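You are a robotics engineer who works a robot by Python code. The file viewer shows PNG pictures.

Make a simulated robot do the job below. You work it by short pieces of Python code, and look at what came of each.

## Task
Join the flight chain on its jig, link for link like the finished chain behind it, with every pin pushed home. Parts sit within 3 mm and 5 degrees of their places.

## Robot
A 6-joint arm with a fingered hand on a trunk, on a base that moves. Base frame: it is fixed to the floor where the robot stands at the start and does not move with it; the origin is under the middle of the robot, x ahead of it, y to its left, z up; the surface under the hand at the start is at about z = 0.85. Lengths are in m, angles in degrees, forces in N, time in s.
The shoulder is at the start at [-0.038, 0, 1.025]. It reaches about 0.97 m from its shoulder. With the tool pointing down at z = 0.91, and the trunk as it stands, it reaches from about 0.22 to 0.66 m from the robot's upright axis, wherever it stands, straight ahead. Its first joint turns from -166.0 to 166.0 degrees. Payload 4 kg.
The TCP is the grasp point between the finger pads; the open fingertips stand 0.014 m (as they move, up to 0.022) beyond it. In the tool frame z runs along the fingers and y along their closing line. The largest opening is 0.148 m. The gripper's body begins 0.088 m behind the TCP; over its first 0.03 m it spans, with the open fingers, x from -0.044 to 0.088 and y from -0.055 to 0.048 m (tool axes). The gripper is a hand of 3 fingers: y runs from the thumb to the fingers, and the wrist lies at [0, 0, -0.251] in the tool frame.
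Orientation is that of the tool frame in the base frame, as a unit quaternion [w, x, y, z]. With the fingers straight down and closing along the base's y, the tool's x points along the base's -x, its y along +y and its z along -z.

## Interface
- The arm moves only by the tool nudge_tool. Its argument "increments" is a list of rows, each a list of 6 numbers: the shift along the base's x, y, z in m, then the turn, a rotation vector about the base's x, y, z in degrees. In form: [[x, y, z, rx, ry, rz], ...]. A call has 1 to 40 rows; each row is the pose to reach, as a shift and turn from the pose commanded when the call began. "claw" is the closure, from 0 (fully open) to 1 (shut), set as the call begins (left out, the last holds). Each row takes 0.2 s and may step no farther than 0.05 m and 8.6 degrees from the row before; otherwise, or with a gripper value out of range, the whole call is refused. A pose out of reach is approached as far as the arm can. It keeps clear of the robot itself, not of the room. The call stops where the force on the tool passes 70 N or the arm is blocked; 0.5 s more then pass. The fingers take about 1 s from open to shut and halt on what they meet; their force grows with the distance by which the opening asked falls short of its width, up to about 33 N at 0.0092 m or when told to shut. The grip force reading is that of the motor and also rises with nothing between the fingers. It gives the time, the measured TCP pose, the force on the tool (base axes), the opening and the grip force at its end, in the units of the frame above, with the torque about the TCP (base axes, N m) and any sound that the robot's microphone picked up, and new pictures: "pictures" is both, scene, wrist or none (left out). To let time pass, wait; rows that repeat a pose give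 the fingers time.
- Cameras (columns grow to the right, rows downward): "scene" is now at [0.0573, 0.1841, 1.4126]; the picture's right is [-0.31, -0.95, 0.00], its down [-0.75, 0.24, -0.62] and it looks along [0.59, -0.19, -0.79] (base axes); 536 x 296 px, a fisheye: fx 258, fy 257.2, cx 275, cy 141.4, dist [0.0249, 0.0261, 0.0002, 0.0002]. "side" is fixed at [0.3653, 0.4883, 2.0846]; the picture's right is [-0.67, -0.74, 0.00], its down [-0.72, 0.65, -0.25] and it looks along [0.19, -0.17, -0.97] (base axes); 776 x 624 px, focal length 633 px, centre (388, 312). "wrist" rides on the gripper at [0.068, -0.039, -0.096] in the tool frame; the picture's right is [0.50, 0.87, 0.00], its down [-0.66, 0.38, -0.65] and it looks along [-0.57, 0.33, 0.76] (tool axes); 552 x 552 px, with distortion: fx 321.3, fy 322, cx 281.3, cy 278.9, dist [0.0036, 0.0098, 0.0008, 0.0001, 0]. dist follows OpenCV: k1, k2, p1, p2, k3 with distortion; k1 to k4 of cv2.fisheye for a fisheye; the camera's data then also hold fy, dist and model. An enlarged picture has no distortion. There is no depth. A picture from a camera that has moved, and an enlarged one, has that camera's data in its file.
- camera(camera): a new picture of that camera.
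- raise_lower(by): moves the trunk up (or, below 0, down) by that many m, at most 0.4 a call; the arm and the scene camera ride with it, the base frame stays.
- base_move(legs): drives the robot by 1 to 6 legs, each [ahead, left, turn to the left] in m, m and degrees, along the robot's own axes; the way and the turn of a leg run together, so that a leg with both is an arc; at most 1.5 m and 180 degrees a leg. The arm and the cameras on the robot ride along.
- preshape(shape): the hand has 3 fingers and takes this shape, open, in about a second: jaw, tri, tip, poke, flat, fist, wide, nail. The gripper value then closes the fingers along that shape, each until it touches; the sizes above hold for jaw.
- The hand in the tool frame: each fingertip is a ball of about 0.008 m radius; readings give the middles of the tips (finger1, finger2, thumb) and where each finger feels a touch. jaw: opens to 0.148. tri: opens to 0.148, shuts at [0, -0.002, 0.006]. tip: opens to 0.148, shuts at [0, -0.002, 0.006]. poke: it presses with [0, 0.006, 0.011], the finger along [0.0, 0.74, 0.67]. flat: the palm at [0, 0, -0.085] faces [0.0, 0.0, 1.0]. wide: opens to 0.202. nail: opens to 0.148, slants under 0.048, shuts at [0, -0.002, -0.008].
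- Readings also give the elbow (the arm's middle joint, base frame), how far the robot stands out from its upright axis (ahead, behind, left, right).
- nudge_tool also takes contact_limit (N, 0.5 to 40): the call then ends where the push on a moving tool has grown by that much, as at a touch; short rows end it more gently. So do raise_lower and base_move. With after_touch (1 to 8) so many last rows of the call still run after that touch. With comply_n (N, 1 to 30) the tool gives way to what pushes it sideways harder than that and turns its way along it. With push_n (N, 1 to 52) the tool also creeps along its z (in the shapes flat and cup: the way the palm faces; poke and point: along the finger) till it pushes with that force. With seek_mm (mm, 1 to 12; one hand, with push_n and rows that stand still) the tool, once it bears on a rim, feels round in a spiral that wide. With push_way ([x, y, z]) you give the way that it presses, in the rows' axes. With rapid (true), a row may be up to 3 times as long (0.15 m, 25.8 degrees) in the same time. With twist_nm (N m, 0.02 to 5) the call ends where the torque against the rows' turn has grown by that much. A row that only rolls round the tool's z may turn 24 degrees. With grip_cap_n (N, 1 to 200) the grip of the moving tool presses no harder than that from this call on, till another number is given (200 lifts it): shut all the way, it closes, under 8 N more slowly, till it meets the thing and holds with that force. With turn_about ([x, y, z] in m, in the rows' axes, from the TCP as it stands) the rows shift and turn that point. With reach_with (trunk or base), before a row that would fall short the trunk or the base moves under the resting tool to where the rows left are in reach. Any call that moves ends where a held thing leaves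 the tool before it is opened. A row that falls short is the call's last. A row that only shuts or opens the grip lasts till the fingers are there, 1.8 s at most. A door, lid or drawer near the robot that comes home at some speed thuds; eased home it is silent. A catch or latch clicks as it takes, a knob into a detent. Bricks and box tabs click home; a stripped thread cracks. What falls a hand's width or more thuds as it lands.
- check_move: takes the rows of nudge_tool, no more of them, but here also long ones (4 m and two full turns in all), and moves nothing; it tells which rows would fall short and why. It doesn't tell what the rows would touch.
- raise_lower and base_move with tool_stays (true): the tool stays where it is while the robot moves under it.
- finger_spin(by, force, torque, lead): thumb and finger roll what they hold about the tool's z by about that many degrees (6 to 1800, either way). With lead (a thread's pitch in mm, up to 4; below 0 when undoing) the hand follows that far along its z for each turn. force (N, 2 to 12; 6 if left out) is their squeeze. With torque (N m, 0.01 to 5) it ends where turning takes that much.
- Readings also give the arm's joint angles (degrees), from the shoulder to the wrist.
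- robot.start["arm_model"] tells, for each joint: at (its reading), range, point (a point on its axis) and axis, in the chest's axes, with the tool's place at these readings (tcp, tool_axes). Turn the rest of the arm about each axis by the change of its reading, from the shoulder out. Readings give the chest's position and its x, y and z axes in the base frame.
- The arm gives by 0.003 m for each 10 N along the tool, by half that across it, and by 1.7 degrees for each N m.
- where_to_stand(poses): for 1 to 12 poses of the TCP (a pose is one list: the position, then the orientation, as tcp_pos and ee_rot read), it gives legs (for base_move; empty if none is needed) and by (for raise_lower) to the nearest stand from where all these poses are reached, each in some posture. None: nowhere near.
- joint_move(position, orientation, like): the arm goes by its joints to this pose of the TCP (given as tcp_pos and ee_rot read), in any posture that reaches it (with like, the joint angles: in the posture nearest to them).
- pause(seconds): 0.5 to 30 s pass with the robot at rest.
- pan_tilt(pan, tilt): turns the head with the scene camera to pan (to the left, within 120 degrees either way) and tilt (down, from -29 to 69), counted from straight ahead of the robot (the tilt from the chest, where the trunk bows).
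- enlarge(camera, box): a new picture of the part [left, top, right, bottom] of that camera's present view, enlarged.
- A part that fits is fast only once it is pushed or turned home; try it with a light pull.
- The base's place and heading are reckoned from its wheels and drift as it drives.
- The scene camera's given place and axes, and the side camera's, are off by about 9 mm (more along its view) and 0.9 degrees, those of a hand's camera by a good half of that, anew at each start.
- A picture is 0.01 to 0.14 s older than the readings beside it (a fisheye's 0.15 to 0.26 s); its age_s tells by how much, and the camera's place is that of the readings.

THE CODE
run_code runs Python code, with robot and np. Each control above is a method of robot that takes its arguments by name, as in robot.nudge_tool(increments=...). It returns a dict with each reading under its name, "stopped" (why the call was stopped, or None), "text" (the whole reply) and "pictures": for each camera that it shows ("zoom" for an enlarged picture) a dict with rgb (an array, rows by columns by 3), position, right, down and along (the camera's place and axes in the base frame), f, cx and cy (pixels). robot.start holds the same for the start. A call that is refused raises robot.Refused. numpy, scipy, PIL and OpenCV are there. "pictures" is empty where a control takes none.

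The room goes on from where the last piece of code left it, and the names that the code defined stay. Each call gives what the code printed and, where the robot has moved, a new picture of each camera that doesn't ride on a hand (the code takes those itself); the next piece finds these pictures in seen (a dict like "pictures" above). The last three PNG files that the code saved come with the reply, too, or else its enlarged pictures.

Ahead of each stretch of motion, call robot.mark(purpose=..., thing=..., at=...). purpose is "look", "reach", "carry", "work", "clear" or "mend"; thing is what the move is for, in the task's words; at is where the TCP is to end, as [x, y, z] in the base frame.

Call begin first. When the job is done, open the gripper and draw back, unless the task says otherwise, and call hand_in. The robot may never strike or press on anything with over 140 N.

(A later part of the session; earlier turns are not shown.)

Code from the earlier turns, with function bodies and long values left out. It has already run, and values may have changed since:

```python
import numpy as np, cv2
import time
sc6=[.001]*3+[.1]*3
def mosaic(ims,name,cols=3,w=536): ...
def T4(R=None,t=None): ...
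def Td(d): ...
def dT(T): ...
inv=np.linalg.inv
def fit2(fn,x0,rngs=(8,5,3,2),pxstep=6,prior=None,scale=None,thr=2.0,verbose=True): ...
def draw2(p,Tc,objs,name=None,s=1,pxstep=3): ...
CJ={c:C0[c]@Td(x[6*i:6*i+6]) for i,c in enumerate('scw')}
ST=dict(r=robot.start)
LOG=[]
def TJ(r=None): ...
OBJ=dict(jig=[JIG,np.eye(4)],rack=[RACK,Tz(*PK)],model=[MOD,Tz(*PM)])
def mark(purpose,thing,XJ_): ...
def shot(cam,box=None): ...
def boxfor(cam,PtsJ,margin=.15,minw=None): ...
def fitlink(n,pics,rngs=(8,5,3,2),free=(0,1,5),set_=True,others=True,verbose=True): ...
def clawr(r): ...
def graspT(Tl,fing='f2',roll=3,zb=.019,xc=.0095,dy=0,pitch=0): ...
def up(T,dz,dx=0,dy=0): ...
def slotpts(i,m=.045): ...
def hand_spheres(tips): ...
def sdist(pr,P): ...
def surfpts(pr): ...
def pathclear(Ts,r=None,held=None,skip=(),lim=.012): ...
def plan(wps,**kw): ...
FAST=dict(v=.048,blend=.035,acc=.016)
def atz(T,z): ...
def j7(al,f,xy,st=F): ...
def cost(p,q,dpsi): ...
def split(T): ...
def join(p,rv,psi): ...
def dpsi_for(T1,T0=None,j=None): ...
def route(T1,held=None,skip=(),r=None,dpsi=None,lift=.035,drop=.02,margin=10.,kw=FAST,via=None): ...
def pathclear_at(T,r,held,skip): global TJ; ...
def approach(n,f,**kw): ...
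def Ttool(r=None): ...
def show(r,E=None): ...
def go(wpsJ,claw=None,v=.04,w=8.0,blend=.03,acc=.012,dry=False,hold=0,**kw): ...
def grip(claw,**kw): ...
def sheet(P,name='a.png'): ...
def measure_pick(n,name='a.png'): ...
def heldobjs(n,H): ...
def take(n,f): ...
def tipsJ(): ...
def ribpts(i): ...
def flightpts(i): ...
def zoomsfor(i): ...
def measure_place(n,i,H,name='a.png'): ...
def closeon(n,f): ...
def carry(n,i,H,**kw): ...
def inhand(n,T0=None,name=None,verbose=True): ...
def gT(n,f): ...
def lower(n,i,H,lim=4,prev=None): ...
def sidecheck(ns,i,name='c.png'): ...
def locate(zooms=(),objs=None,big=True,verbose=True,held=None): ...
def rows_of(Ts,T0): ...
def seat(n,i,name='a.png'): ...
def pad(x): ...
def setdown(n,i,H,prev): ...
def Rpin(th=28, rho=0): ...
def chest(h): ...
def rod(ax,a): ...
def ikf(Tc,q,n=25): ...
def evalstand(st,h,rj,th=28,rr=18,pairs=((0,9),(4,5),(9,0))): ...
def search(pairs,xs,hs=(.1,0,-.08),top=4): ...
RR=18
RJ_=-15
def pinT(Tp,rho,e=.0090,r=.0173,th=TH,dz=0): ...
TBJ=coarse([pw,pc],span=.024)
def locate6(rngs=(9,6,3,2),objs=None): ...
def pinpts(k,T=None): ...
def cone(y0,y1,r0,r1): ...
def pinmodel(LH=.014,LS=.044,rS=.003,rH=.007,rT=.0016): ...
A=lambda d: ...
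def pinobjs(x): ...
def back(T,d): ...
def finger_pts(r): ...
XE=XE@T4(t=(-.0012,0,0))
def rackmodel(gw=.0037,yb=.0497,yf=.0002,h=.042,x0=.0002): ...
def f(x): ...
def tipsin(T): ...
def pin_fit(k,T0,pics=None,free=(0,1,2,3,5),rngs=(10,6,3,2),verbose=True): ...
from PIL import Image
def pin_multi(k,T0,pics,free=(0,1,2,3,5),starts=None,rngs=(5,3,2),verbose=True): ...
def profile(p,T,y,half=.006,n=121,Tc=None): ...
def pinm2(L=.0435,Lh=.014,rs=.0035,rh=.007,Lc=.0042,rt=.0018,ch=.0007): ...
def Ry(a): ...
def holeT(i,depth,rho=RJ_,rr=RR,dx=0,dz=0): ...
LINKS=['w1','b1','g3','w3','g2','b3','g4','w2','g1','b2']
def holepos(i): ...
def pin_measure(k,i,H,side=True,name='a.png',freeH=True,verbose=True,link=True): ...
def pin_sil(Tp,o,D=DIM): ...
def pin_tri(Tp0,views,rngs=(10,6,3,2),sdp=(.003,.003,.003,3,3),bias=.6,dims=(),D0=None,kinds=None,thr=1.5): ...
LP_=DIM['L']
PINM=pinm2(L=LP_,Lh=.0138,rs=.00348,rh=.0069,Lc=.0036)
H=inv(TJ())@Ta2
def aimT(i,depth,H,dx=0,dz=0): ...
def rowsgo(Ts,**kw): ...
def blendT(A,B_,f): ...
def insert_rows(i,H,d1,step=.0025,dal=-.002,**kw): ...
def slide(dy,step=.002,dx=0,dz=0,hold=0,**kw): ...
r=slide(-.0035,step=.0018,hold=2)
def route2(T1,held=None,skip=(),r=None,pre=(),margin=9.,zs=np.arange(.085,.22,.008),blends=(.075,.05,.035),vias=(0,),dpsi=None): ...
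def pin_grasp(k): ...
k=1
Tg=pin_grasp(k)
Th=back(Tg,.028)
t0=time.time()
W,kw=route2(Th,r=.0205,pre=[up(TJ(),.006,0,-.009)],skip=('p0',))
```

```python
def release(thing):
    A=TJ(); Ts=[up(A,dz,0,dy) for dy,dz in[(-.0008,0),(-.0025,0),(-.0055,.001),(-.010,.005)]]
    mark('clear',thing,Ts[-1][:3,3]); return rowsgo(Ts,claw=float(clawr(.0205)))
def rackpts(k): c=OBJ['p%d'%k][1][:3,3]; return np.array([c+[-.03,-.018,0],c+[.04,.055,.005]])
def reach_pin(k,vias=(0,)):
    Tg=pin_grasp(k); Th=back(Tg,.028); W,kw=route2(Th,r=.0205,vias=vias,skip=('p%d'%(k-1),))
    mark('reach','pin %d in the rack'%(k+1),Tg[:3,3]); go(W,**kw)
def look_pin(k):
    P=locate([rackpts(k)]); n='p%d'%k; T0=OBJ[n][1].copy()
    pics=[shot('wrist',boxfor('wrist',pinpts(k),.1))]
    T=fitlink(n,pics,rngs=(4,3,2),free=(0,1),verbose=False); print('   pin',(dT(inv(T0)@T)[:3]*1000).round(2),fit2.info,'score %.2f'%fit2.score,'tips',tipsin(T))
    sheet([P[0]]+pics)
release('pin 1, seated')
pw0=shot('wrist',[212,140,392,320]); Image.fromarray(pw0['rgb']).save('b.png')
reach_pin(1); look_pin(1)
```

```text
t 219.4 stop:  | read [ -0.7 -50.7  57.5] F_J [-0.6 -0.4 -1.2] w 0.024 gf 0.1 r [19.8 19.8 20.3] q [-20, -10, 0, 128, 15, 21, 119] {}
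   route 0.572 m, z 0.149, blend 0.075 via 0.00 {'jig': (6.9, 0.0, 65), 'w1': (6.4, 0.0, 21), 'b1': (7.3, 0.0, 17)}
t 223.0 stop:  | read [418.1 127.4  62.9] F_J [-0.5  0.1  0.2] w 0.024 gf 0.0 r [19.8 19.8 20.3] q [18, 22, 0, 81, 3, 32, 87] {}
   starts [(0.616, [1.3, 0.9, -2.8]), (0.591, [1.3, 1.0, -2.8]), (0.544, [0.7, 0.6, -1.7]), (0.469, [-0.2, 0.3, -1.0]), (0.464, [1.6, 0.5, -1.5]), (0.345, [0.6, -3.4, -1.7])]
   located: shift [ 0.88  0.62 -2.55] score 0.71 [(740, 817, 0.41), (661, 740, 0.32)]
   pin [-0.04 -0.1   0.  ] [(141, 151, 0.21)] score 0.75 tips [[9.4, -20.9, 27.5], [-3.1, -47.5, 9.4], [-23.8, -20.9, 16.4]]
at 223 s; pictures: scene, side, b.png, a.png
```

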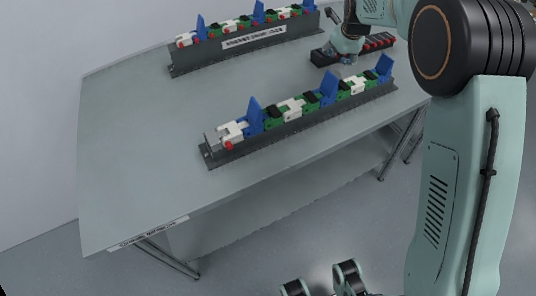

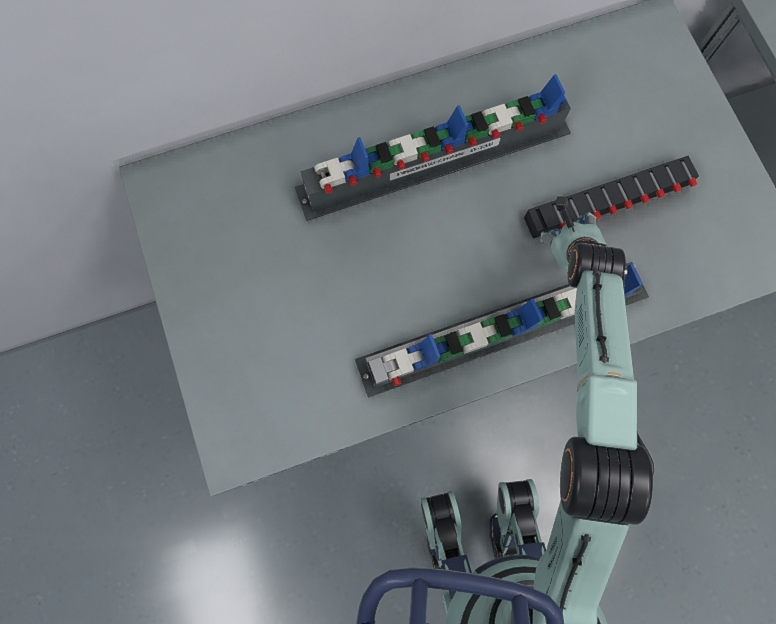

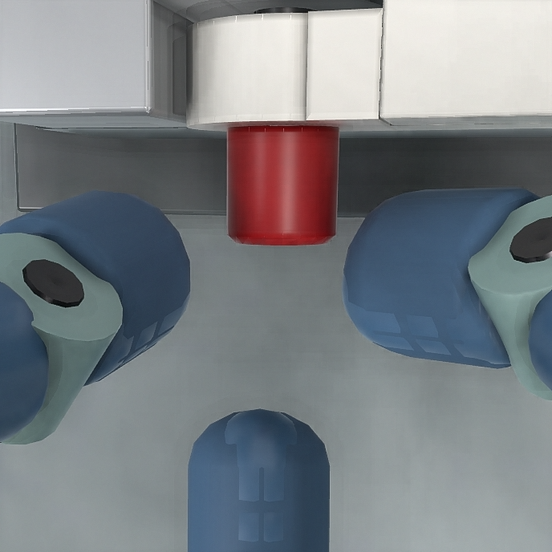

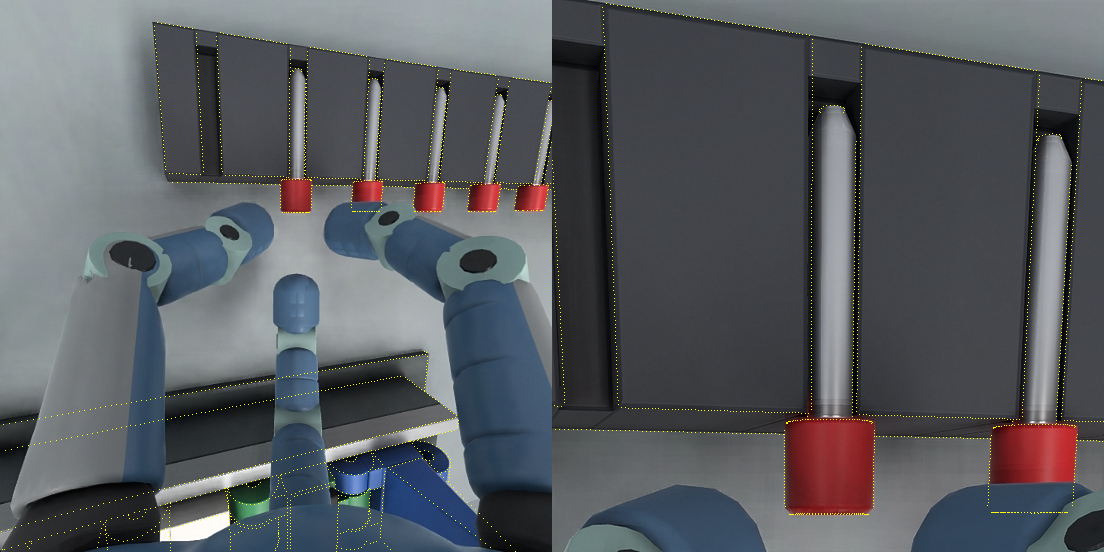

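```python
def take_pin(k):
    n='p%d'%k; Tg=pin_grasp(k); Ts=plan([Tg],v=.007,acc=.004); print('   clear',pathclear(Ts,None,None,(),lim=.004))
    r=rowsgo(Ts,contact_limit=3)
    if r['stopped']: return r
    return r
def close_pin(k):
    r=show(robot.nudge_tool(increments=[[0]*6]*2,claw=1.0,grip_cap_n=14),Ttool())
    if r['grasp_force']<10: r=show(robot.pause(seconds=.5),Ttool())
    return r
r=take_pin(1)
P=locate([rackpts(1)]); print('tips',tipsin(OBJ['p1'][1])); sheet(P)
```

```text
clear {'rack': (-1.7, 0.8, 65), 'p1': (1.7, 0.8, 21), 'p2': (2.4, 0.8, 21)}
t 224.6 stop:  | read [423.3 138.7  42. ] F_J [ 0.7 -0.6  0.1] w 0.024 gf 0.0 r [19.8 19.8 20.3] q [17, 25, 0, 79, 3, 31, 87] {}
   starts [(0.749, [-1.3, -0.0, 0.4]), (0.615, [-0.8, 0.0, 0.2]), (0.583, [-0.4, -0.0, 0.4]), (0.419, [-0.2, -0.9, -0.1]), (0.418, [-0.6, 0.7, 0.0]), (0.415, [4.0, -0.1, 0.4])]
   located: shift [-1.21 -0.09  0.47] score 0.75 [(571, 638, 0.32), (551, 613, 0.26)]
tips [[14.8, -8.5, 6.9], [2.4, -35.2, -11.0], [-18.4, -8.7, -4.2]]
at 225 s; pictures: scene, side, a.png
```

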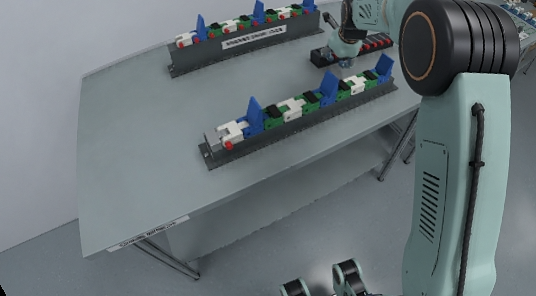

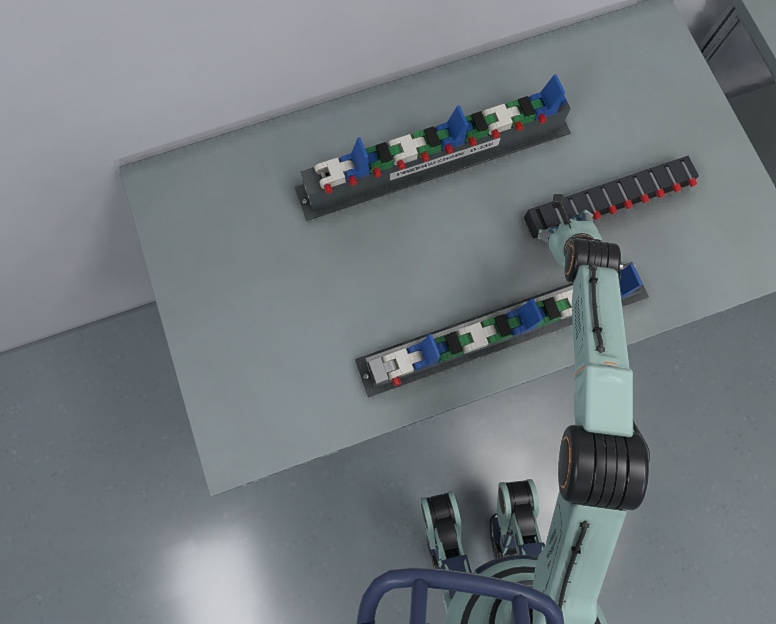

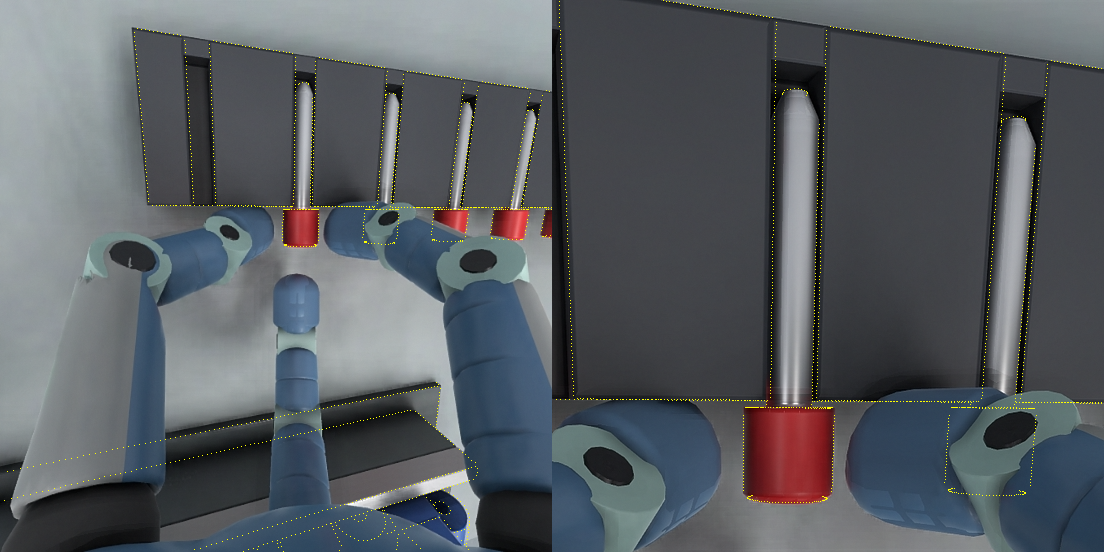

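```python
def close_pin(k,gain=.8):
    Tg=pin_grasp(k); A=TJ(); d=Tg[:3,3]-A[:3,3]; d[1]=min(d[1],0); B_=T4(t=d*gain)@A; print('   centring',(d*1000).round(1))
    r=rowsgo([B_]*3,claw=1.0,grip_cap_n=14)
    for _ in range(3):
        if r['grasp_force']>10: break
        r=show(robot.pause(seconds=.5),Ttool())
    return r
def inhand_pin(k,H0,sdp=(.002,.002,.002,2,2),name='a.png',bias=.15):
    """wrist only: silhouette fit with known size"""
    Tp=TJ()@H0; tipJ=Tp[:3,3]+Tp[:3,1]*LP_
    a=shot('wrist',boxfor('wrist',[tipJ-Tp[:3,1]*.011],minw=92)); b=shot('wrist',boxfor('wrist',[Tp[:3,3]-Tp[:3,1]*.001],minw=92)); a['kinds']=b['kinds']=(0,1,2,3,5)
    V=[(a,TJ()@XE),(b,TJ()@XE)]; res=[]
    for dx,dy in [(0,0),(.0008,0),(-.0008,0),(0,.001),(0,-.001)]:
        T=pin_tri(Tp@T4(t=(dx,dy,0)),V,sdp=sdp,bias=bias,rngs=(10,6,3,2)); res.append((pin_tri.score,T,pin_tri.info,pin_tri.ims,pin_tri.sd))
        if pin_tri.score>.85: break
    sc_,T,info,ims,sd=max(res,key=lambda a:a[0])
    print('   in hand: change',(dT(inv(Tp)@T)*[1e3,1e3,1e3,1,1,1]).round(2),'sd',sd[:5].round(2),'score %.2f'%sc_,info,'yaw,pitch',np.degrees([-T[0,1],T[2,1]]).round(2),'tips',tipsin(T))
    if name: Image.fromarray(np.hstack(ims)).save(name)
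    return inv(TJ())@T
H0=H.copy()
r=close_pin(1); print(r['touch'])
P=locate([rackpts(1)],objs=[(o[0],o[1],kk!='p1') for kk,o in OBJ.items()])
H=inhand_pin(1,H0); print(((TJ()@H)[:3,3]*1000).round(1))
Image.fromarray(shot('wrist',[192,60,412,280])['rgb']).save('b.png')
```

```text
centring [ 1.2  0.  -0.5]
t 225.7 stop:  | read [423.4 138.   41.5] F_J [-0.7  0.  -0.1] w 0.011 gf 6.6 r [16.3  8.8 15.9] q [17, 25, 0, 79, 3, 31, 87] {}
t 226.2 stop:  | read [423.3 138.1  41.4] F_J [-0.3  0.6 -0.8] w 0.0108 gf 10.6 r [13.7  1.3 13.3] q [17, 25, 0, 79, 3, 31, 87] {}
[[0.0078, 0.0045, 0.0065], [0.0018, -0.0009, 0.0061], [0.0025, -0.0091, 0.0055]]
   starts [(0.766, [-0.4, -0.3, 0.1]), (0.744, [-0.4, -0.3, 0.2]), (0.65, [0.5, -0.3, 0.2]), (0.644, [0.3, -0.3, 0.1]), (0.639, [0.3, -0.3, 0.1]), (0.399, [0.2, 1.0, -0.3])]
   located: shift [-0.32 -0.31  0.24] score 0.77 [(587, 643, 0.33), (550, 590, 0.32)]
   in hand: change [ 0.43 -0.41 -2.96  3.92 -0.    1.53] sd [0.06 0.02 0.16 0.35 0.13] score 0.88 [(86, 86, 0.4), (67, 68, 0.34)] yaw,pitch [1.72 4.59] tips [[10.7, -10.4, 4.8], [-0.5, -18.5, 0.5], [-12.2, -10.7, -2.0]]
[425.4 157.4  39.6]
at 226 s; pictures: scene, side, a.png, b.png
```

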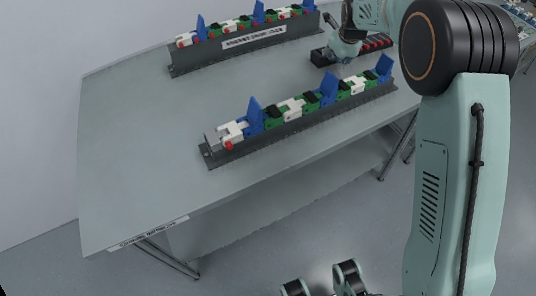

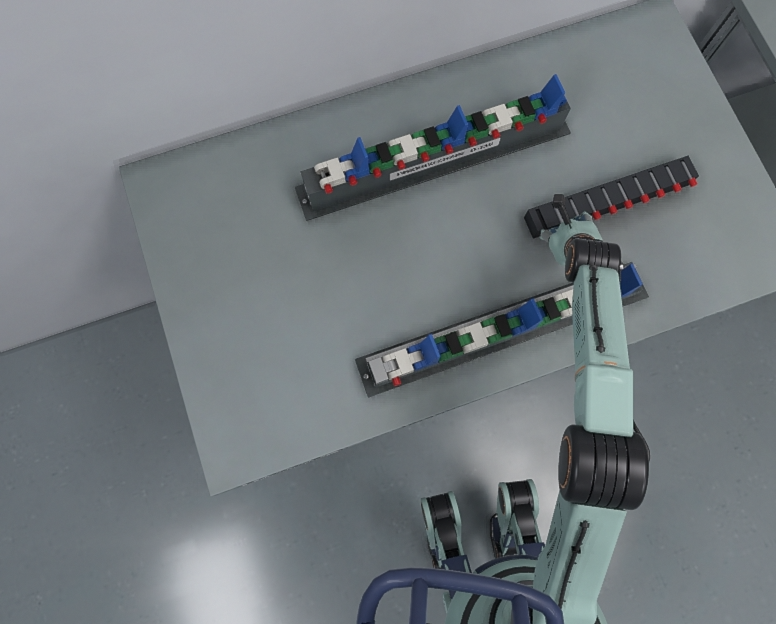

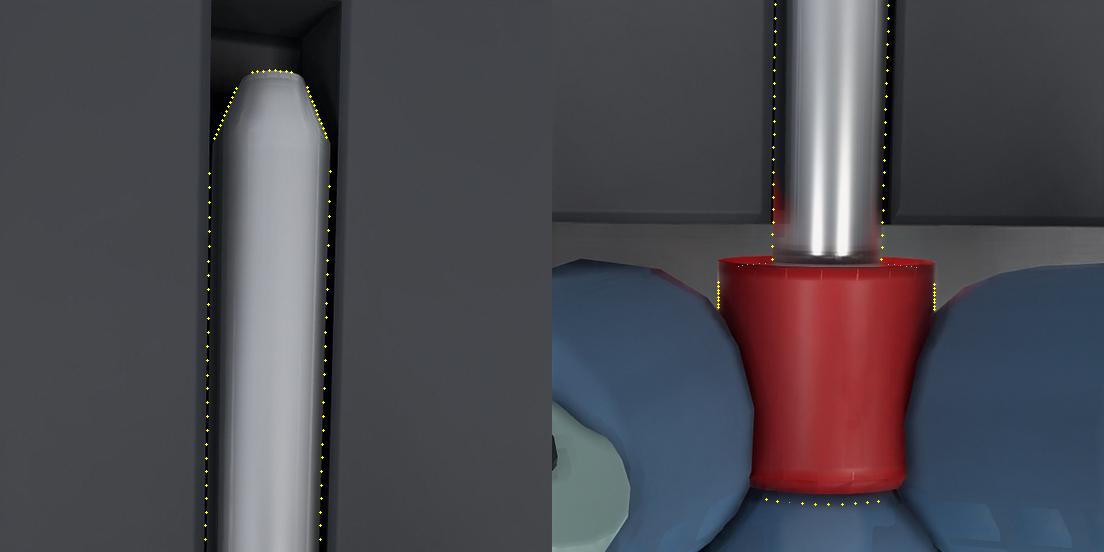

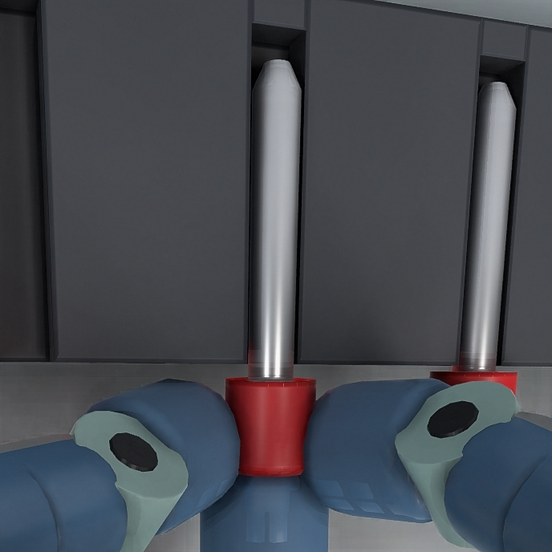

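```python
def carry_pin(k,i,vias=(0,),dz=-.001,dx=.0003):
    global H
    n='p%d'%k; Tr=OBJ[n][1]; Hn=inv(TJ())@T4(np.eye(3),Tr[:3,3]+[0,-.0016,.0007]); H=Hn
    hp=holepos(i); T1=T4(Ry(RR-RJ_),(hp[0]+dx,hp[1]-LP_-.008,hp[2]+dz))@inv(H)
    W,kw=route2(T1,held=(PINM,H),skip=(n,),vias=vias)
    mark('carry','pin %d to joint %d of the chain'%(k+1,i+1),T1[:3,3]); r=go(W,**kw); OBJ[n][1]=TJ()@H
    return r
def measure_pin(k,i,name='a.png',side=True):
    global H
    n='p%d'%k; locate((),held=(n,H),verbose=False); print('   locate %.2f'%locate.score,end='')
    T0=TJ(); c=T4(t=T0[:3,3]); Tp=T0@H; tipJ=Tp[:3,3]+Tp[:3,1]*LP_; hp=holepos(i)
    mv=[LINKS[j] for j in (i-1,i,i+1) if 0<=j<10]; L0={m:OBJ[m][1].copy() for m in mv}
    pics=[shot('wrist'),shot('wrist',boxfor('wrist',[tipJ-[0,.008,0],hp+[.012,0,.012],hp+[-.012,0,-.012],hp+[0,.008,.012]],.05)),shot('side',boxfor('side',[Tp[:3,3],hp+[0,.04,0]],.1))]
    def un(x): return c@Td(x[:6])@inv(c)@T0,CJ['s']@Td(np.r_[x[6:8],0,0,0,0]),{m:L0[m]@Td(np.r_[x[8+3*j:10+3*j],0,0,0,x[10+3*j]]) for j,m in enumerate(mv)}
    def fn(x):
        Tt,Ts_,Ll=un(x); ob=[(o[0],Ll.get(kk,o[1])) for kk,o in OBJ.items() if kk!=n]+[(PINM,Tt@H,False)]
        return [(p,Tt@XE if p['cam']=='wrist' else Ts_,ob) for p in pics]
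    nl=len(mv); pri=lambda x:np.r_[x[:3]/.003,x[3:5]/.08,x[5]/.2,x[6:8]/.0005,x[8:]/np.tile([.0004,.0006,.6],nl)]
    x=fit2(fn,np.zeros(8+3*nl),rngs=(8,5,3,2),pxstep=5,scale=np.r_[sc6,.001,.001,np.tile([.001,.001,1],nl)],prior=pri,verbose=False)
    Tt,Ts_,Ll=un(x); ST['E']=TBJ@Tt
    for m in mv: OBJ[m][1]=Ll[m]
    print(' tool',(x[:6]*[1e3,1e3,1e3,1,1,1]).round(1),'links',(x[8:]*np.tile([1e3,1e3,1],nl)).round(1),'score %.2f'%fit2.score)
    ov=draw2(*fn(x)[1])
    Tp=Tt@H; tipJ=Tp[:3,3]+Tp[:3,1]*LP_
    a=shot('wrist',boxfor('wrist',[tipJ-Tp[:3,1]*.009],minw=92)); b=shot('wrist',boxfor('wrist',[Tp[:3,3]-Tp[:3,1]*.001],minw=92)); a['kinds']=b['kinds']=(0,1,2,3)
    s_=pics[2]; s_['rs']=.5; s_['kinds']=(0,1,2,3,4)
    V=[(a,Tt@XE),(b,Tt@XE)]+([(s_,Ts_)] if side else []); res=[]
    for dx,dy,dz in [(0,0,0),(.001,0,0),(-.001,0,0),(0,.001,0),(0,-.001,0),(0,0,.002),(0,0,-.002)]:
        T=pin_tri(Tp@T4(t=(dx,dy,dz)),V,bias=.15,rngs=(12,8,5,3,2)); res.append((pin_tri.score,T,pin_tri.info,pin_tri.ims,pin_tri.sd))
        if len(res)>=3 and max(q[0] for q in res)>.8: break
    sc_,T,info,ims,sd=max(res,key=lambda a:a[0]); H=inv(Tt)@T; OBJ[n][1]=T
    for q in sorted(res,key=lambda a:-a[0])[:3]: print('   tip-hole',((q[1][:3,3]+q[1][:3,1]*LP_-holepos(i))*1000).round(2),'yaw,pitch',np.degrees([-q[1][0,1],q[1][2,1]]).round(2),'%.2f'%q[0],q[2])
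    print('   change',(dT(inv(Tp)@T)*[1e3,1e3,1e3,1,1,1]).round(1),'tips',tipsin(T),'hole',(holepos(i)*1000).round(1),'tongue',((OBJ[LINKS[i-1]][1]@[.025,0,.012,1])[:3]*1000).round(1) if i else None)
    mosaic([ov]+ims,name,cols=2,w=480)
    return T
r=carry_pin(1,1)
measure_pin(1,1)
```

```text
route 0.567 m, z 0.133, blend 0.050 via 0.00 {'jig': (11.1, 0.99, 108), 'rack': (2.5, 0.0, 65), 'b1': (8.0, 0.95, 110), 'b3': (9.5, 0.41, 38), 'p2': (9.6, 0.0, 21)}
t 229.6 stop:  | read [ 49.8 -90.9  52.5] F_J [-0.7 -0.8  0.3] w 0.011 gf 14.3 r [13.5  1.9 13.3] q [-10, -17, 0, 136, 32, 23, 95] {}
   locate 0.65 tool [-0.2  0.3 -0.7 -0.1 -0.  -0.1] links [ 0.   0.1  1.5 -0.1 -0.3 -0.8 -0.2 -0.1 -0. ] score 0.67
   tip-hole [ 0.58 -8.62 -0.86] yaw,pitch [-0.53  1.39] 0.91 [(78, 84, 0.3), (47, 56, 0.12), (155, 160, 0.05)]
   tip-hole [ 0.59 -8.75 -2.97] yaw,pitch [-0.11  1.12] 0.55 [(42, 84, 0.63), (19, 56, 0.27), (156, 160, 0.21)]
   tip-hole [-0.98 -8.74 -0.31] yaw,pitch [1.56 1.71] 0.37 [(23, 84, 0.24), (25, 56, 0.49), (109, 160, 0.44)]
   change [-0.2  0.2 -0.2  1.8 -0.   0.3] tips [[11.3, -11.3, 3.9], [1.0, -19.2, -0.8], [-11.7, -11.5, -2.8]] hole [ 49.8 -22.   52. ] tongue [49.8 -0.3 52. ]
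at 230 s; pictures: scene, side, a.png
```

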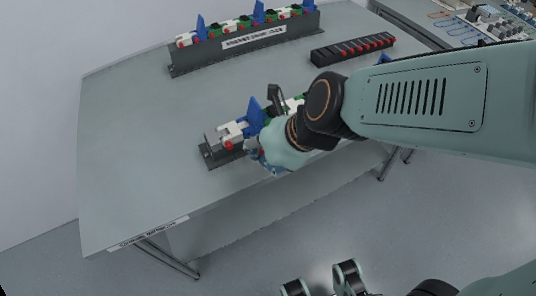

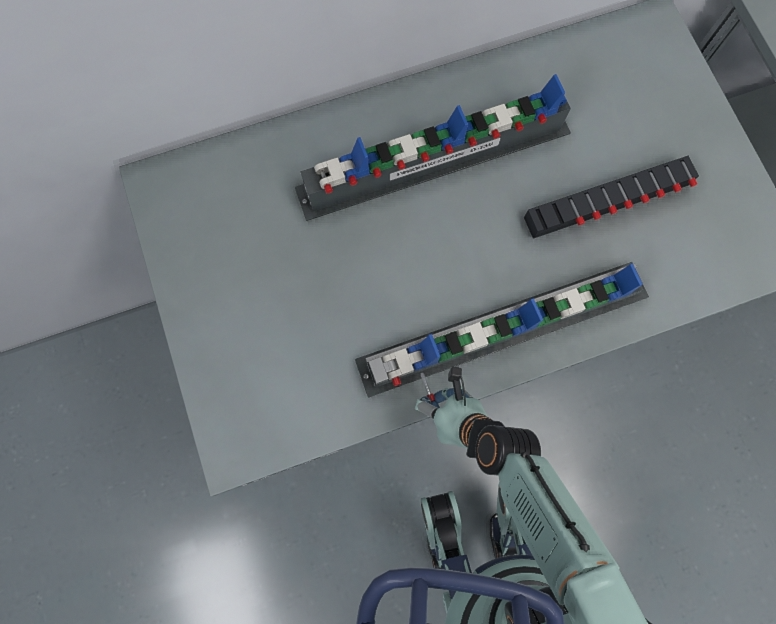

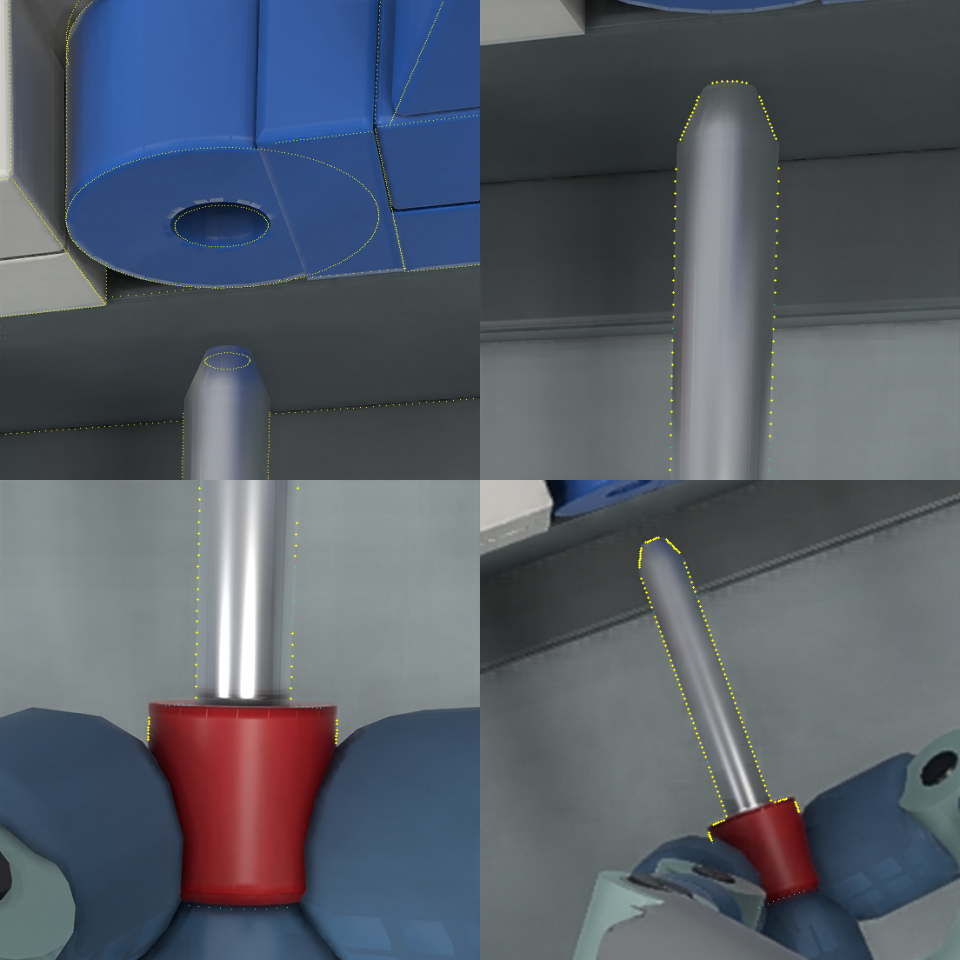

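```python
def FJ(r=None): r=r or ST['r']; return TBJ[:3,:3].T@np.array(r.get('mean force',r['ft_force']))
def closeup(name='a.png'): Image.fromarray(np.hstack([shot('wrist')['rgb'],shot('wrist',[232,160,372,300])['rgb']])).save(name)
def enter_pin(k,i,dx=0,dz=-.0002,d1=.009):
    mark('work','pin %d into joint %d'%(k+1,i+1),aimT(i,LP_,H)[:3,3])
    r=rowsgo(insert_rows(i,H,d1,step=.0023,dx=dx,dz=dz),contact_limit=4); OBJ['p%d'%k][1]=TJ()@H
    return r
def press_pin(k,i,over=.0092):
    Tp=TJ()@H; d0=(Tp[:3,3]+Tp[:3,1]*LP_-holepos(i))[1]; A=TJ(); D=LP_+over-d0; ys=[];y=0
    while y<D-1e-5: y=min(D,y+(.003 if D-y>.009 else .0015)); ys.append(y)
    return rowsgo([T4(t=(0,y,0))@A for y in ys+[D,D]],contact_limit=25)
r=enter_pin(1,1); Image.fromarray(shot('wrist',[212,20,392,200])['rgb']).save('b.png')
if not r['stopped'] and np.linalg.norm(FJ())<3:
    r=press_pin(1,1); closeup()
```

```text
t 231.7 stop:  | read [ 48.9 -74.3  55.8] F_J [ 0.7  0.6 -1. ] w 0.0105 gf 14.3 r [13.5  1.3 13.3] q [-10, -14, 0, 132, 29, 25, 98] {}
t 235.7 stop:  | read [ 50.8 -37.7  55.8] F_J [ -0.4 -16.2   0.1] w 0.0112 gf 14.1 r [13.2  3.5 12.2] q [-10, -8, 0, 125, 28, 27, 100] {'heard': 'snap'}
   !! reading differs from the aim [ 50.2 -31.8  53.9]
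at 236 s; pictures: scene, side, b.png, a.png
```

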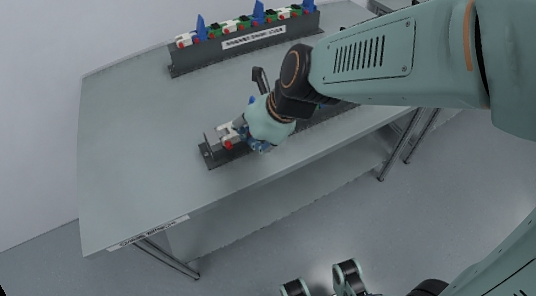

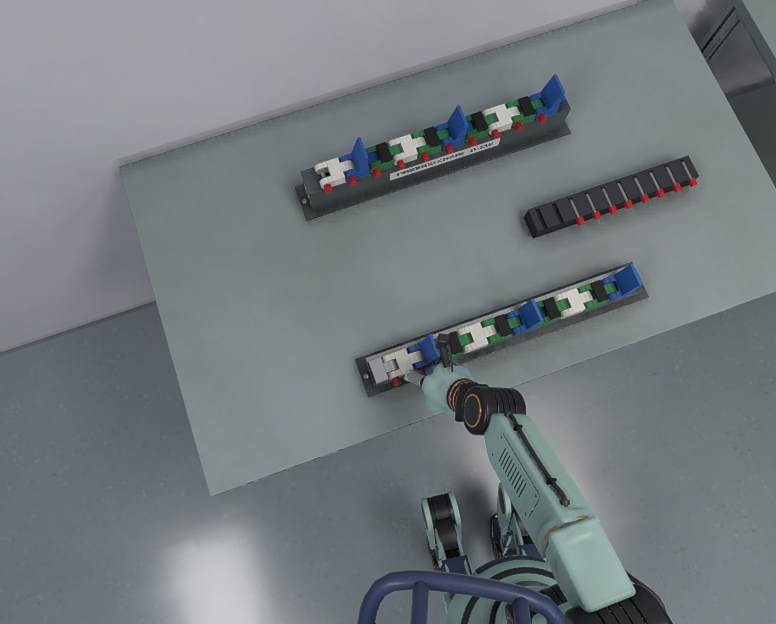

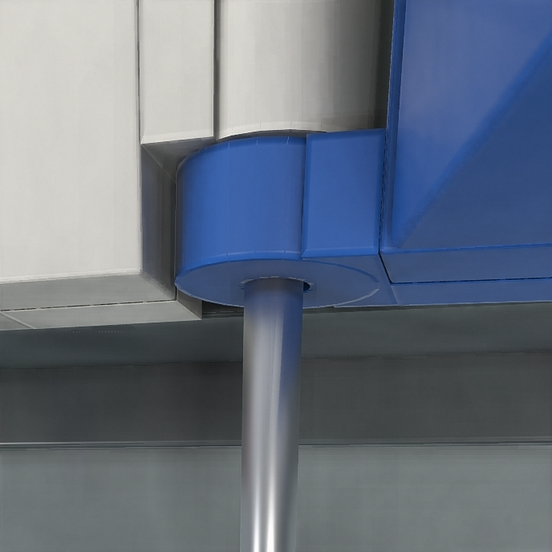

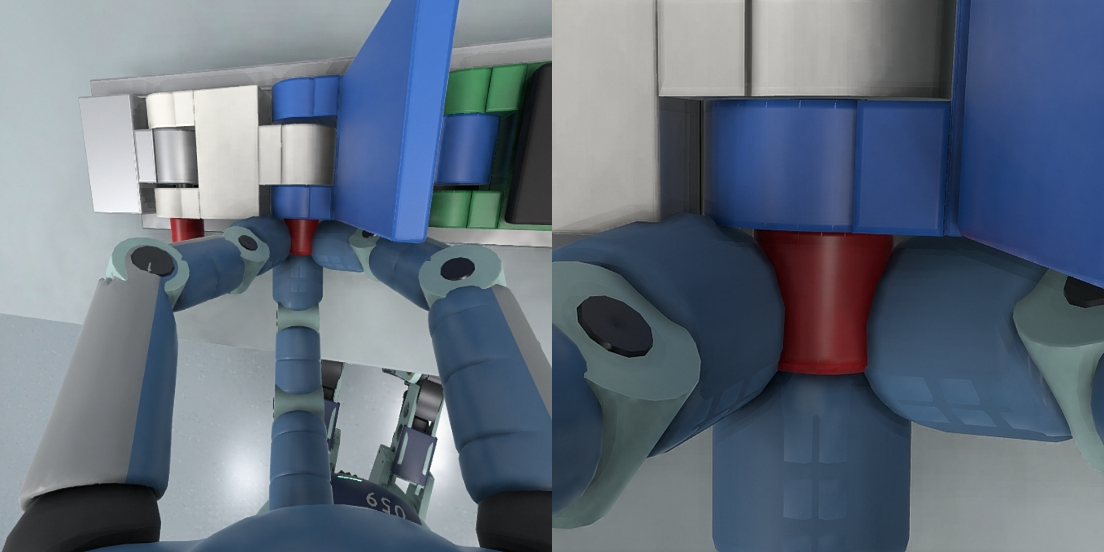

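```python
def pull_pin(k,i):
    f=-FJ()[1]; D=f*.00057+.0026; A=TJ(); ys=-D*np.array([.3,.58,.8,.93,1,1,1])
    r=rowsgo([T4(t=(0,y,0))@A for y in ys]); OBJ['p%d'%k][1]=T4(t=holepos(i)); closeup(); return r
r=pull_pin(1,1)
```

```text
t 237.2 stop:  | read [ 51.4 -41.   54.9] F_J [ 1.3  3.5 -0.3] w 0.0114 gf 14.1 r [13.8  1.6 12.8] q [-10, -9, 0, 127, 28, 26, 99] {}
at 237 s; pictures: scene, side, a.png
```

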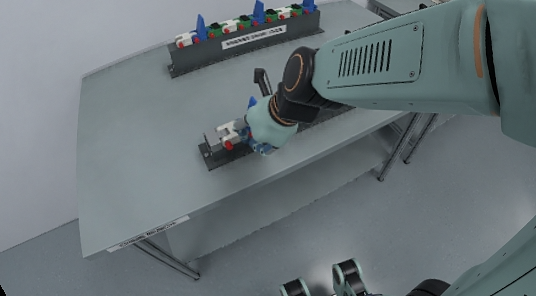

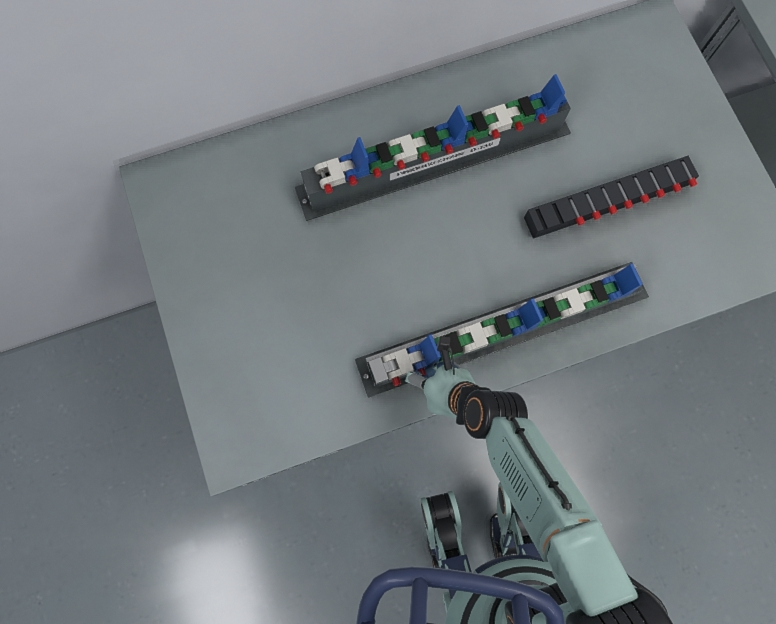

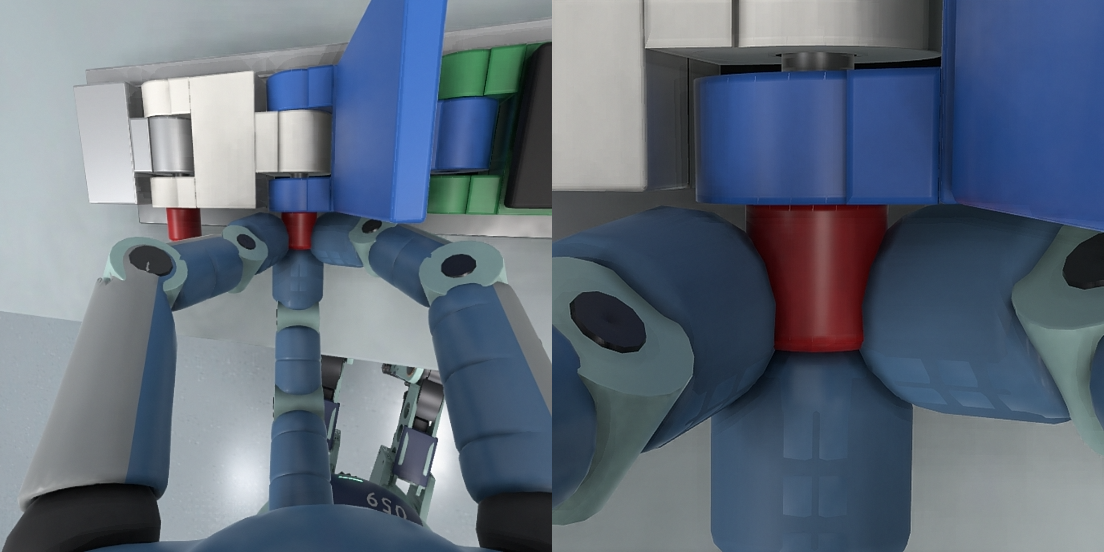

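```python
release('pin 2, seated')
Image.fromarray(shot('wrist',[152,100,452,400])['rgb']).save('b.png')
reach_pin(2); look_pin(2)
```

```text
t 239.0 stop:  | read [ 51.1 -51.8  61. ] F_J [ 0.1 -0.3 -0.2] w 0.0239 gf 0.1 r [20.7 19.5 20.1] q [-10, -11, 0, 128, 28, 26, 99] {}
   route 0.614 m, z 0.165, blend 0.035 via 0.00 {'w1': (8.1, 0.0, 65), 'b1': (7.7, 0.07, 21), 'g3': (7.8, 0.0, 19)}
t 242.7 stop:  | read [452.6 126.2  65.5] F_J [-1.2  0.1 -0.4] w 0.0239 gf 0.0 r [20.7 20.5 20.1] q [21, 25, 0, 76, 8, 35, 81] {}
   starts [(0.67, [1.1, 0.9, 0.4]), (0.669, [1.1, 0.9, 0.4]), (0.663, [0.7, 0.7, 0.7]), (0.62, [1.4, 0.9, 0.4]), (0.432, [-5.2, 0.9, 0.4]), (0.389, [0.8, -2.4, 0.2])]
   located: shift [1.05 0.69 0.73] score 0.67 [(785, 831, 0.44), (663, 745, 0.27)]
   pin [-0.  -0.1  0. ] [(157, 164, 0.22)] score 0.68 tips [[10.2, -20.6, 31.0], [-2.6, -47.8, 12.0], [-23.2, -20.3, 19.5]]
at 243 s; pictures: scene, side, b.png, a.png
```

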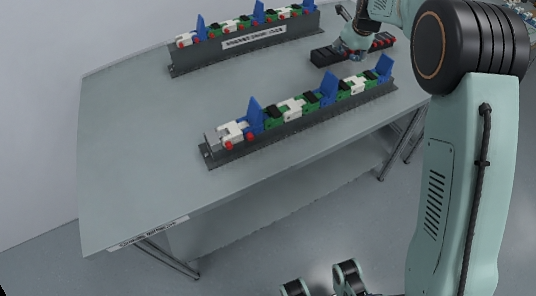

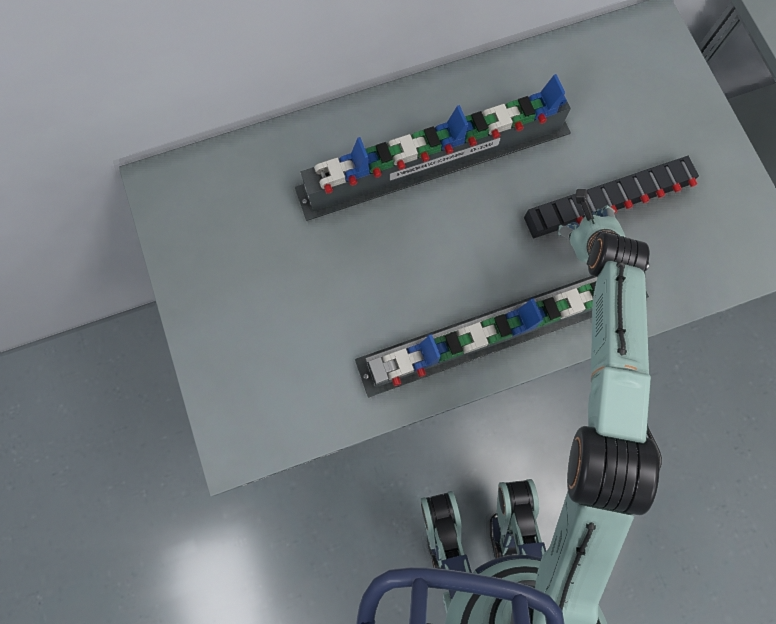

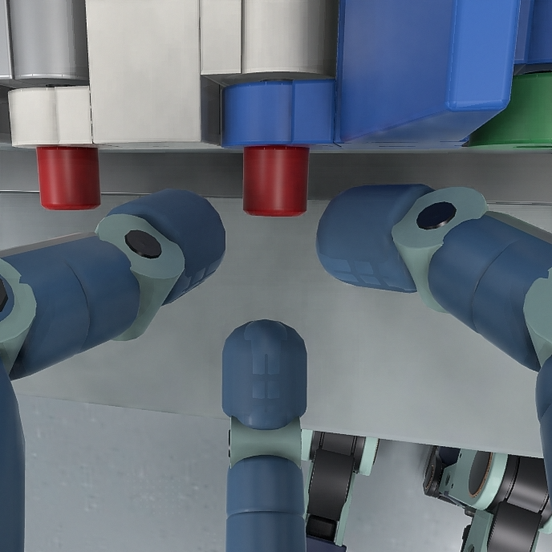

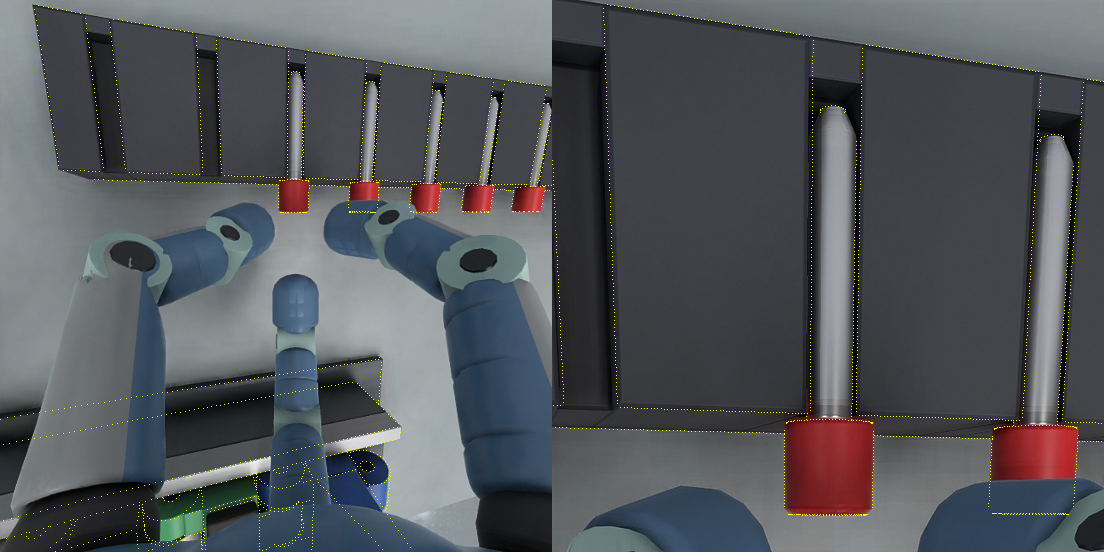

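```python
def take_pin(k,comp=(.0009,0,-.0003)):
    n='p%d'%k; Tg=T4(t=comp)@pin_grasp(k); Ts=plan([Tg],v=.008,acc=.004)
    r=rowsgo(Ts,contact_limit=3)
    if r['stopped']: return r
    P=locate([rackpts(k)],verbose=False); print('   locate %.2f'%locate.score,'tips',tipsin(OBJ[n][1]))
    d=pin_grasp(k)[:3,3]-TJ()[:3,3]
    if np.abs(d).max()>.0025 or locate.score<.5: print('   off',d*1000); sheet(P); return r
    r=close_pin(k); print('   touch',r['touch'])
    P=locate([rackpts(k)],objs=[(o[0],o[1],kk!=n) for kk,o in OBJ.items()],verbose=False); print('   locate %.2f'%locate.score,'tips',tipsin(OBJ[n][1]))
    Image.fromarray(shot('wrist',[192,60,412,280])['rgb']).save('b.png')
    return r
r=take_pin(2)
```

```text
t 244.3 stop:  | read [461.  138.9  40.3] F_J [-0.4 -0.3 -0.7] w 0.0239 gf 0.0 r [20.7 20.5 20.1] q [21, 28, 0, 74, 7, 34, 82] {}
   locate 0.72 tips [[17.2, -7.8, 6.2], [4.4, -35.0, -12.8], [-16.2, -7.5, -5.5]]
   centring [-0.4 -0.5  0.7]
t 245.8 stop:  | read [461.5 139.7  41.3] F_J [-0.5  0.1 -0.5] w 0.0114 gf 14.1 r [13.5  2.3 14.9] q [21, 28, 0, 74, 7, 34, 82] {}
   touch [[0.009, 0.0031, 0.0046], [0.0032, -0.0003, 0.0062], [0.0023, -0.009, 0.0053]]
   locate 0.71 tips [[12.2, -12.6, 4.1], [0.4, -20.3, -1.5], [-12.0, -10.4, -3.5]]
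at 246 s; pictures: scene, side, b.png
```

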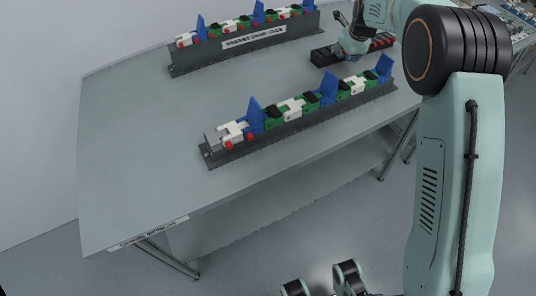

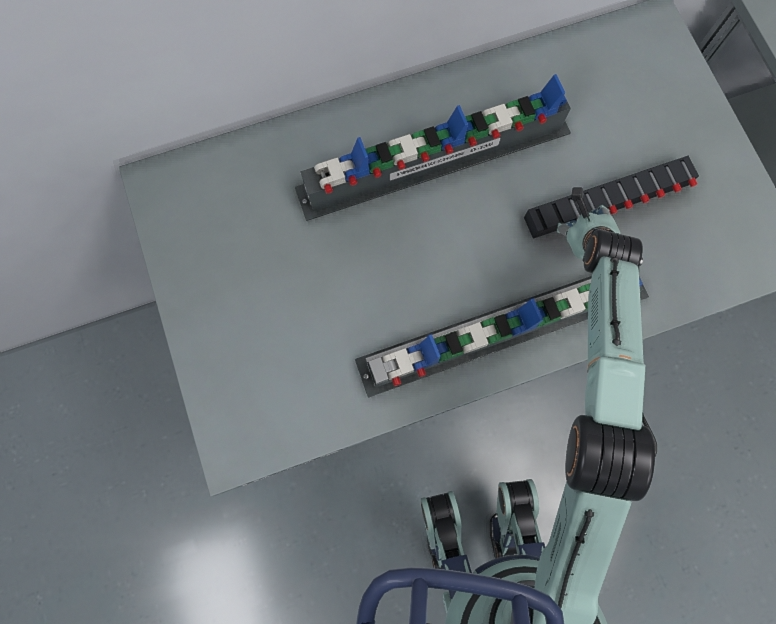

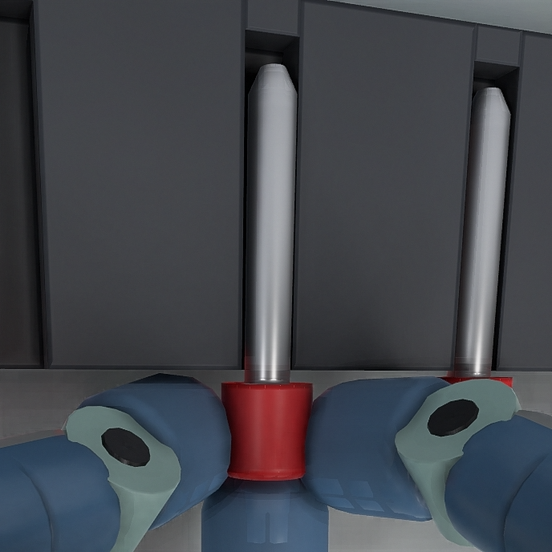

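```python
r=carry_pin(2,2,vias=(0,-.03,.03),dz=0,dx=0)
measure_pin(2,2)
```

```text
route 0.557 m, z 0.141, blend 0.075 via 0.00 {'rack': (0.1, 0.0, 65), 'g3': (8.0, 0.97, 110), 'p3': (8.4, 0.0, 21)}
t 249.2 stop:  | read [ 98.9 -91.6  54.1] F_J [-0.4 -0.4 -0.3] w 0.012 gf 12.1 r [13.3  2.3 14.1] q [1, -16, 0, 135, 41, 28, 80] {}
   locate 0.34 tool [ 0.3 -0.3  1.  -0.6 -0.1  0. ] links [ 0.3 -0.4  0.5  0.3 -0.   0.   0.3 -0.2  0.1] score 0.71
   tip-hole [ 1.61 -8.05  2.74] yaw,pitch [-1.58  1.03] 0.90 [(79, 86, 0.27), (48, 53, 0.3), (153, 160, 0.14)]
   tip-hole [ 0.99 -9.8   3.71] yaw,pitch [-0.76  2.33] 0.60 [(23, 82, 0.42), (40, 58, 0.34), (147, 160, 0.3)]
   tip-hole [ 1.31 -9.59  2.27] yaw,pitch [-0.78  2.9 ] 0.59 [(45, 82, 0.34), (21, 58, 0.51), (148, 160, 0.3)]
   change [-0.6  0.9  1.8  1.9 -0.  -0.3] tips [[12.0, -10.8, 2.3], [1.1, -19.7, -3.3], [-10.7, -10.3, -5.0]] hole [100.2 -22.7  52. ] tongue [100.2  -0.4  52. ]
at 249 s; pictures: scene, side, a.png
```

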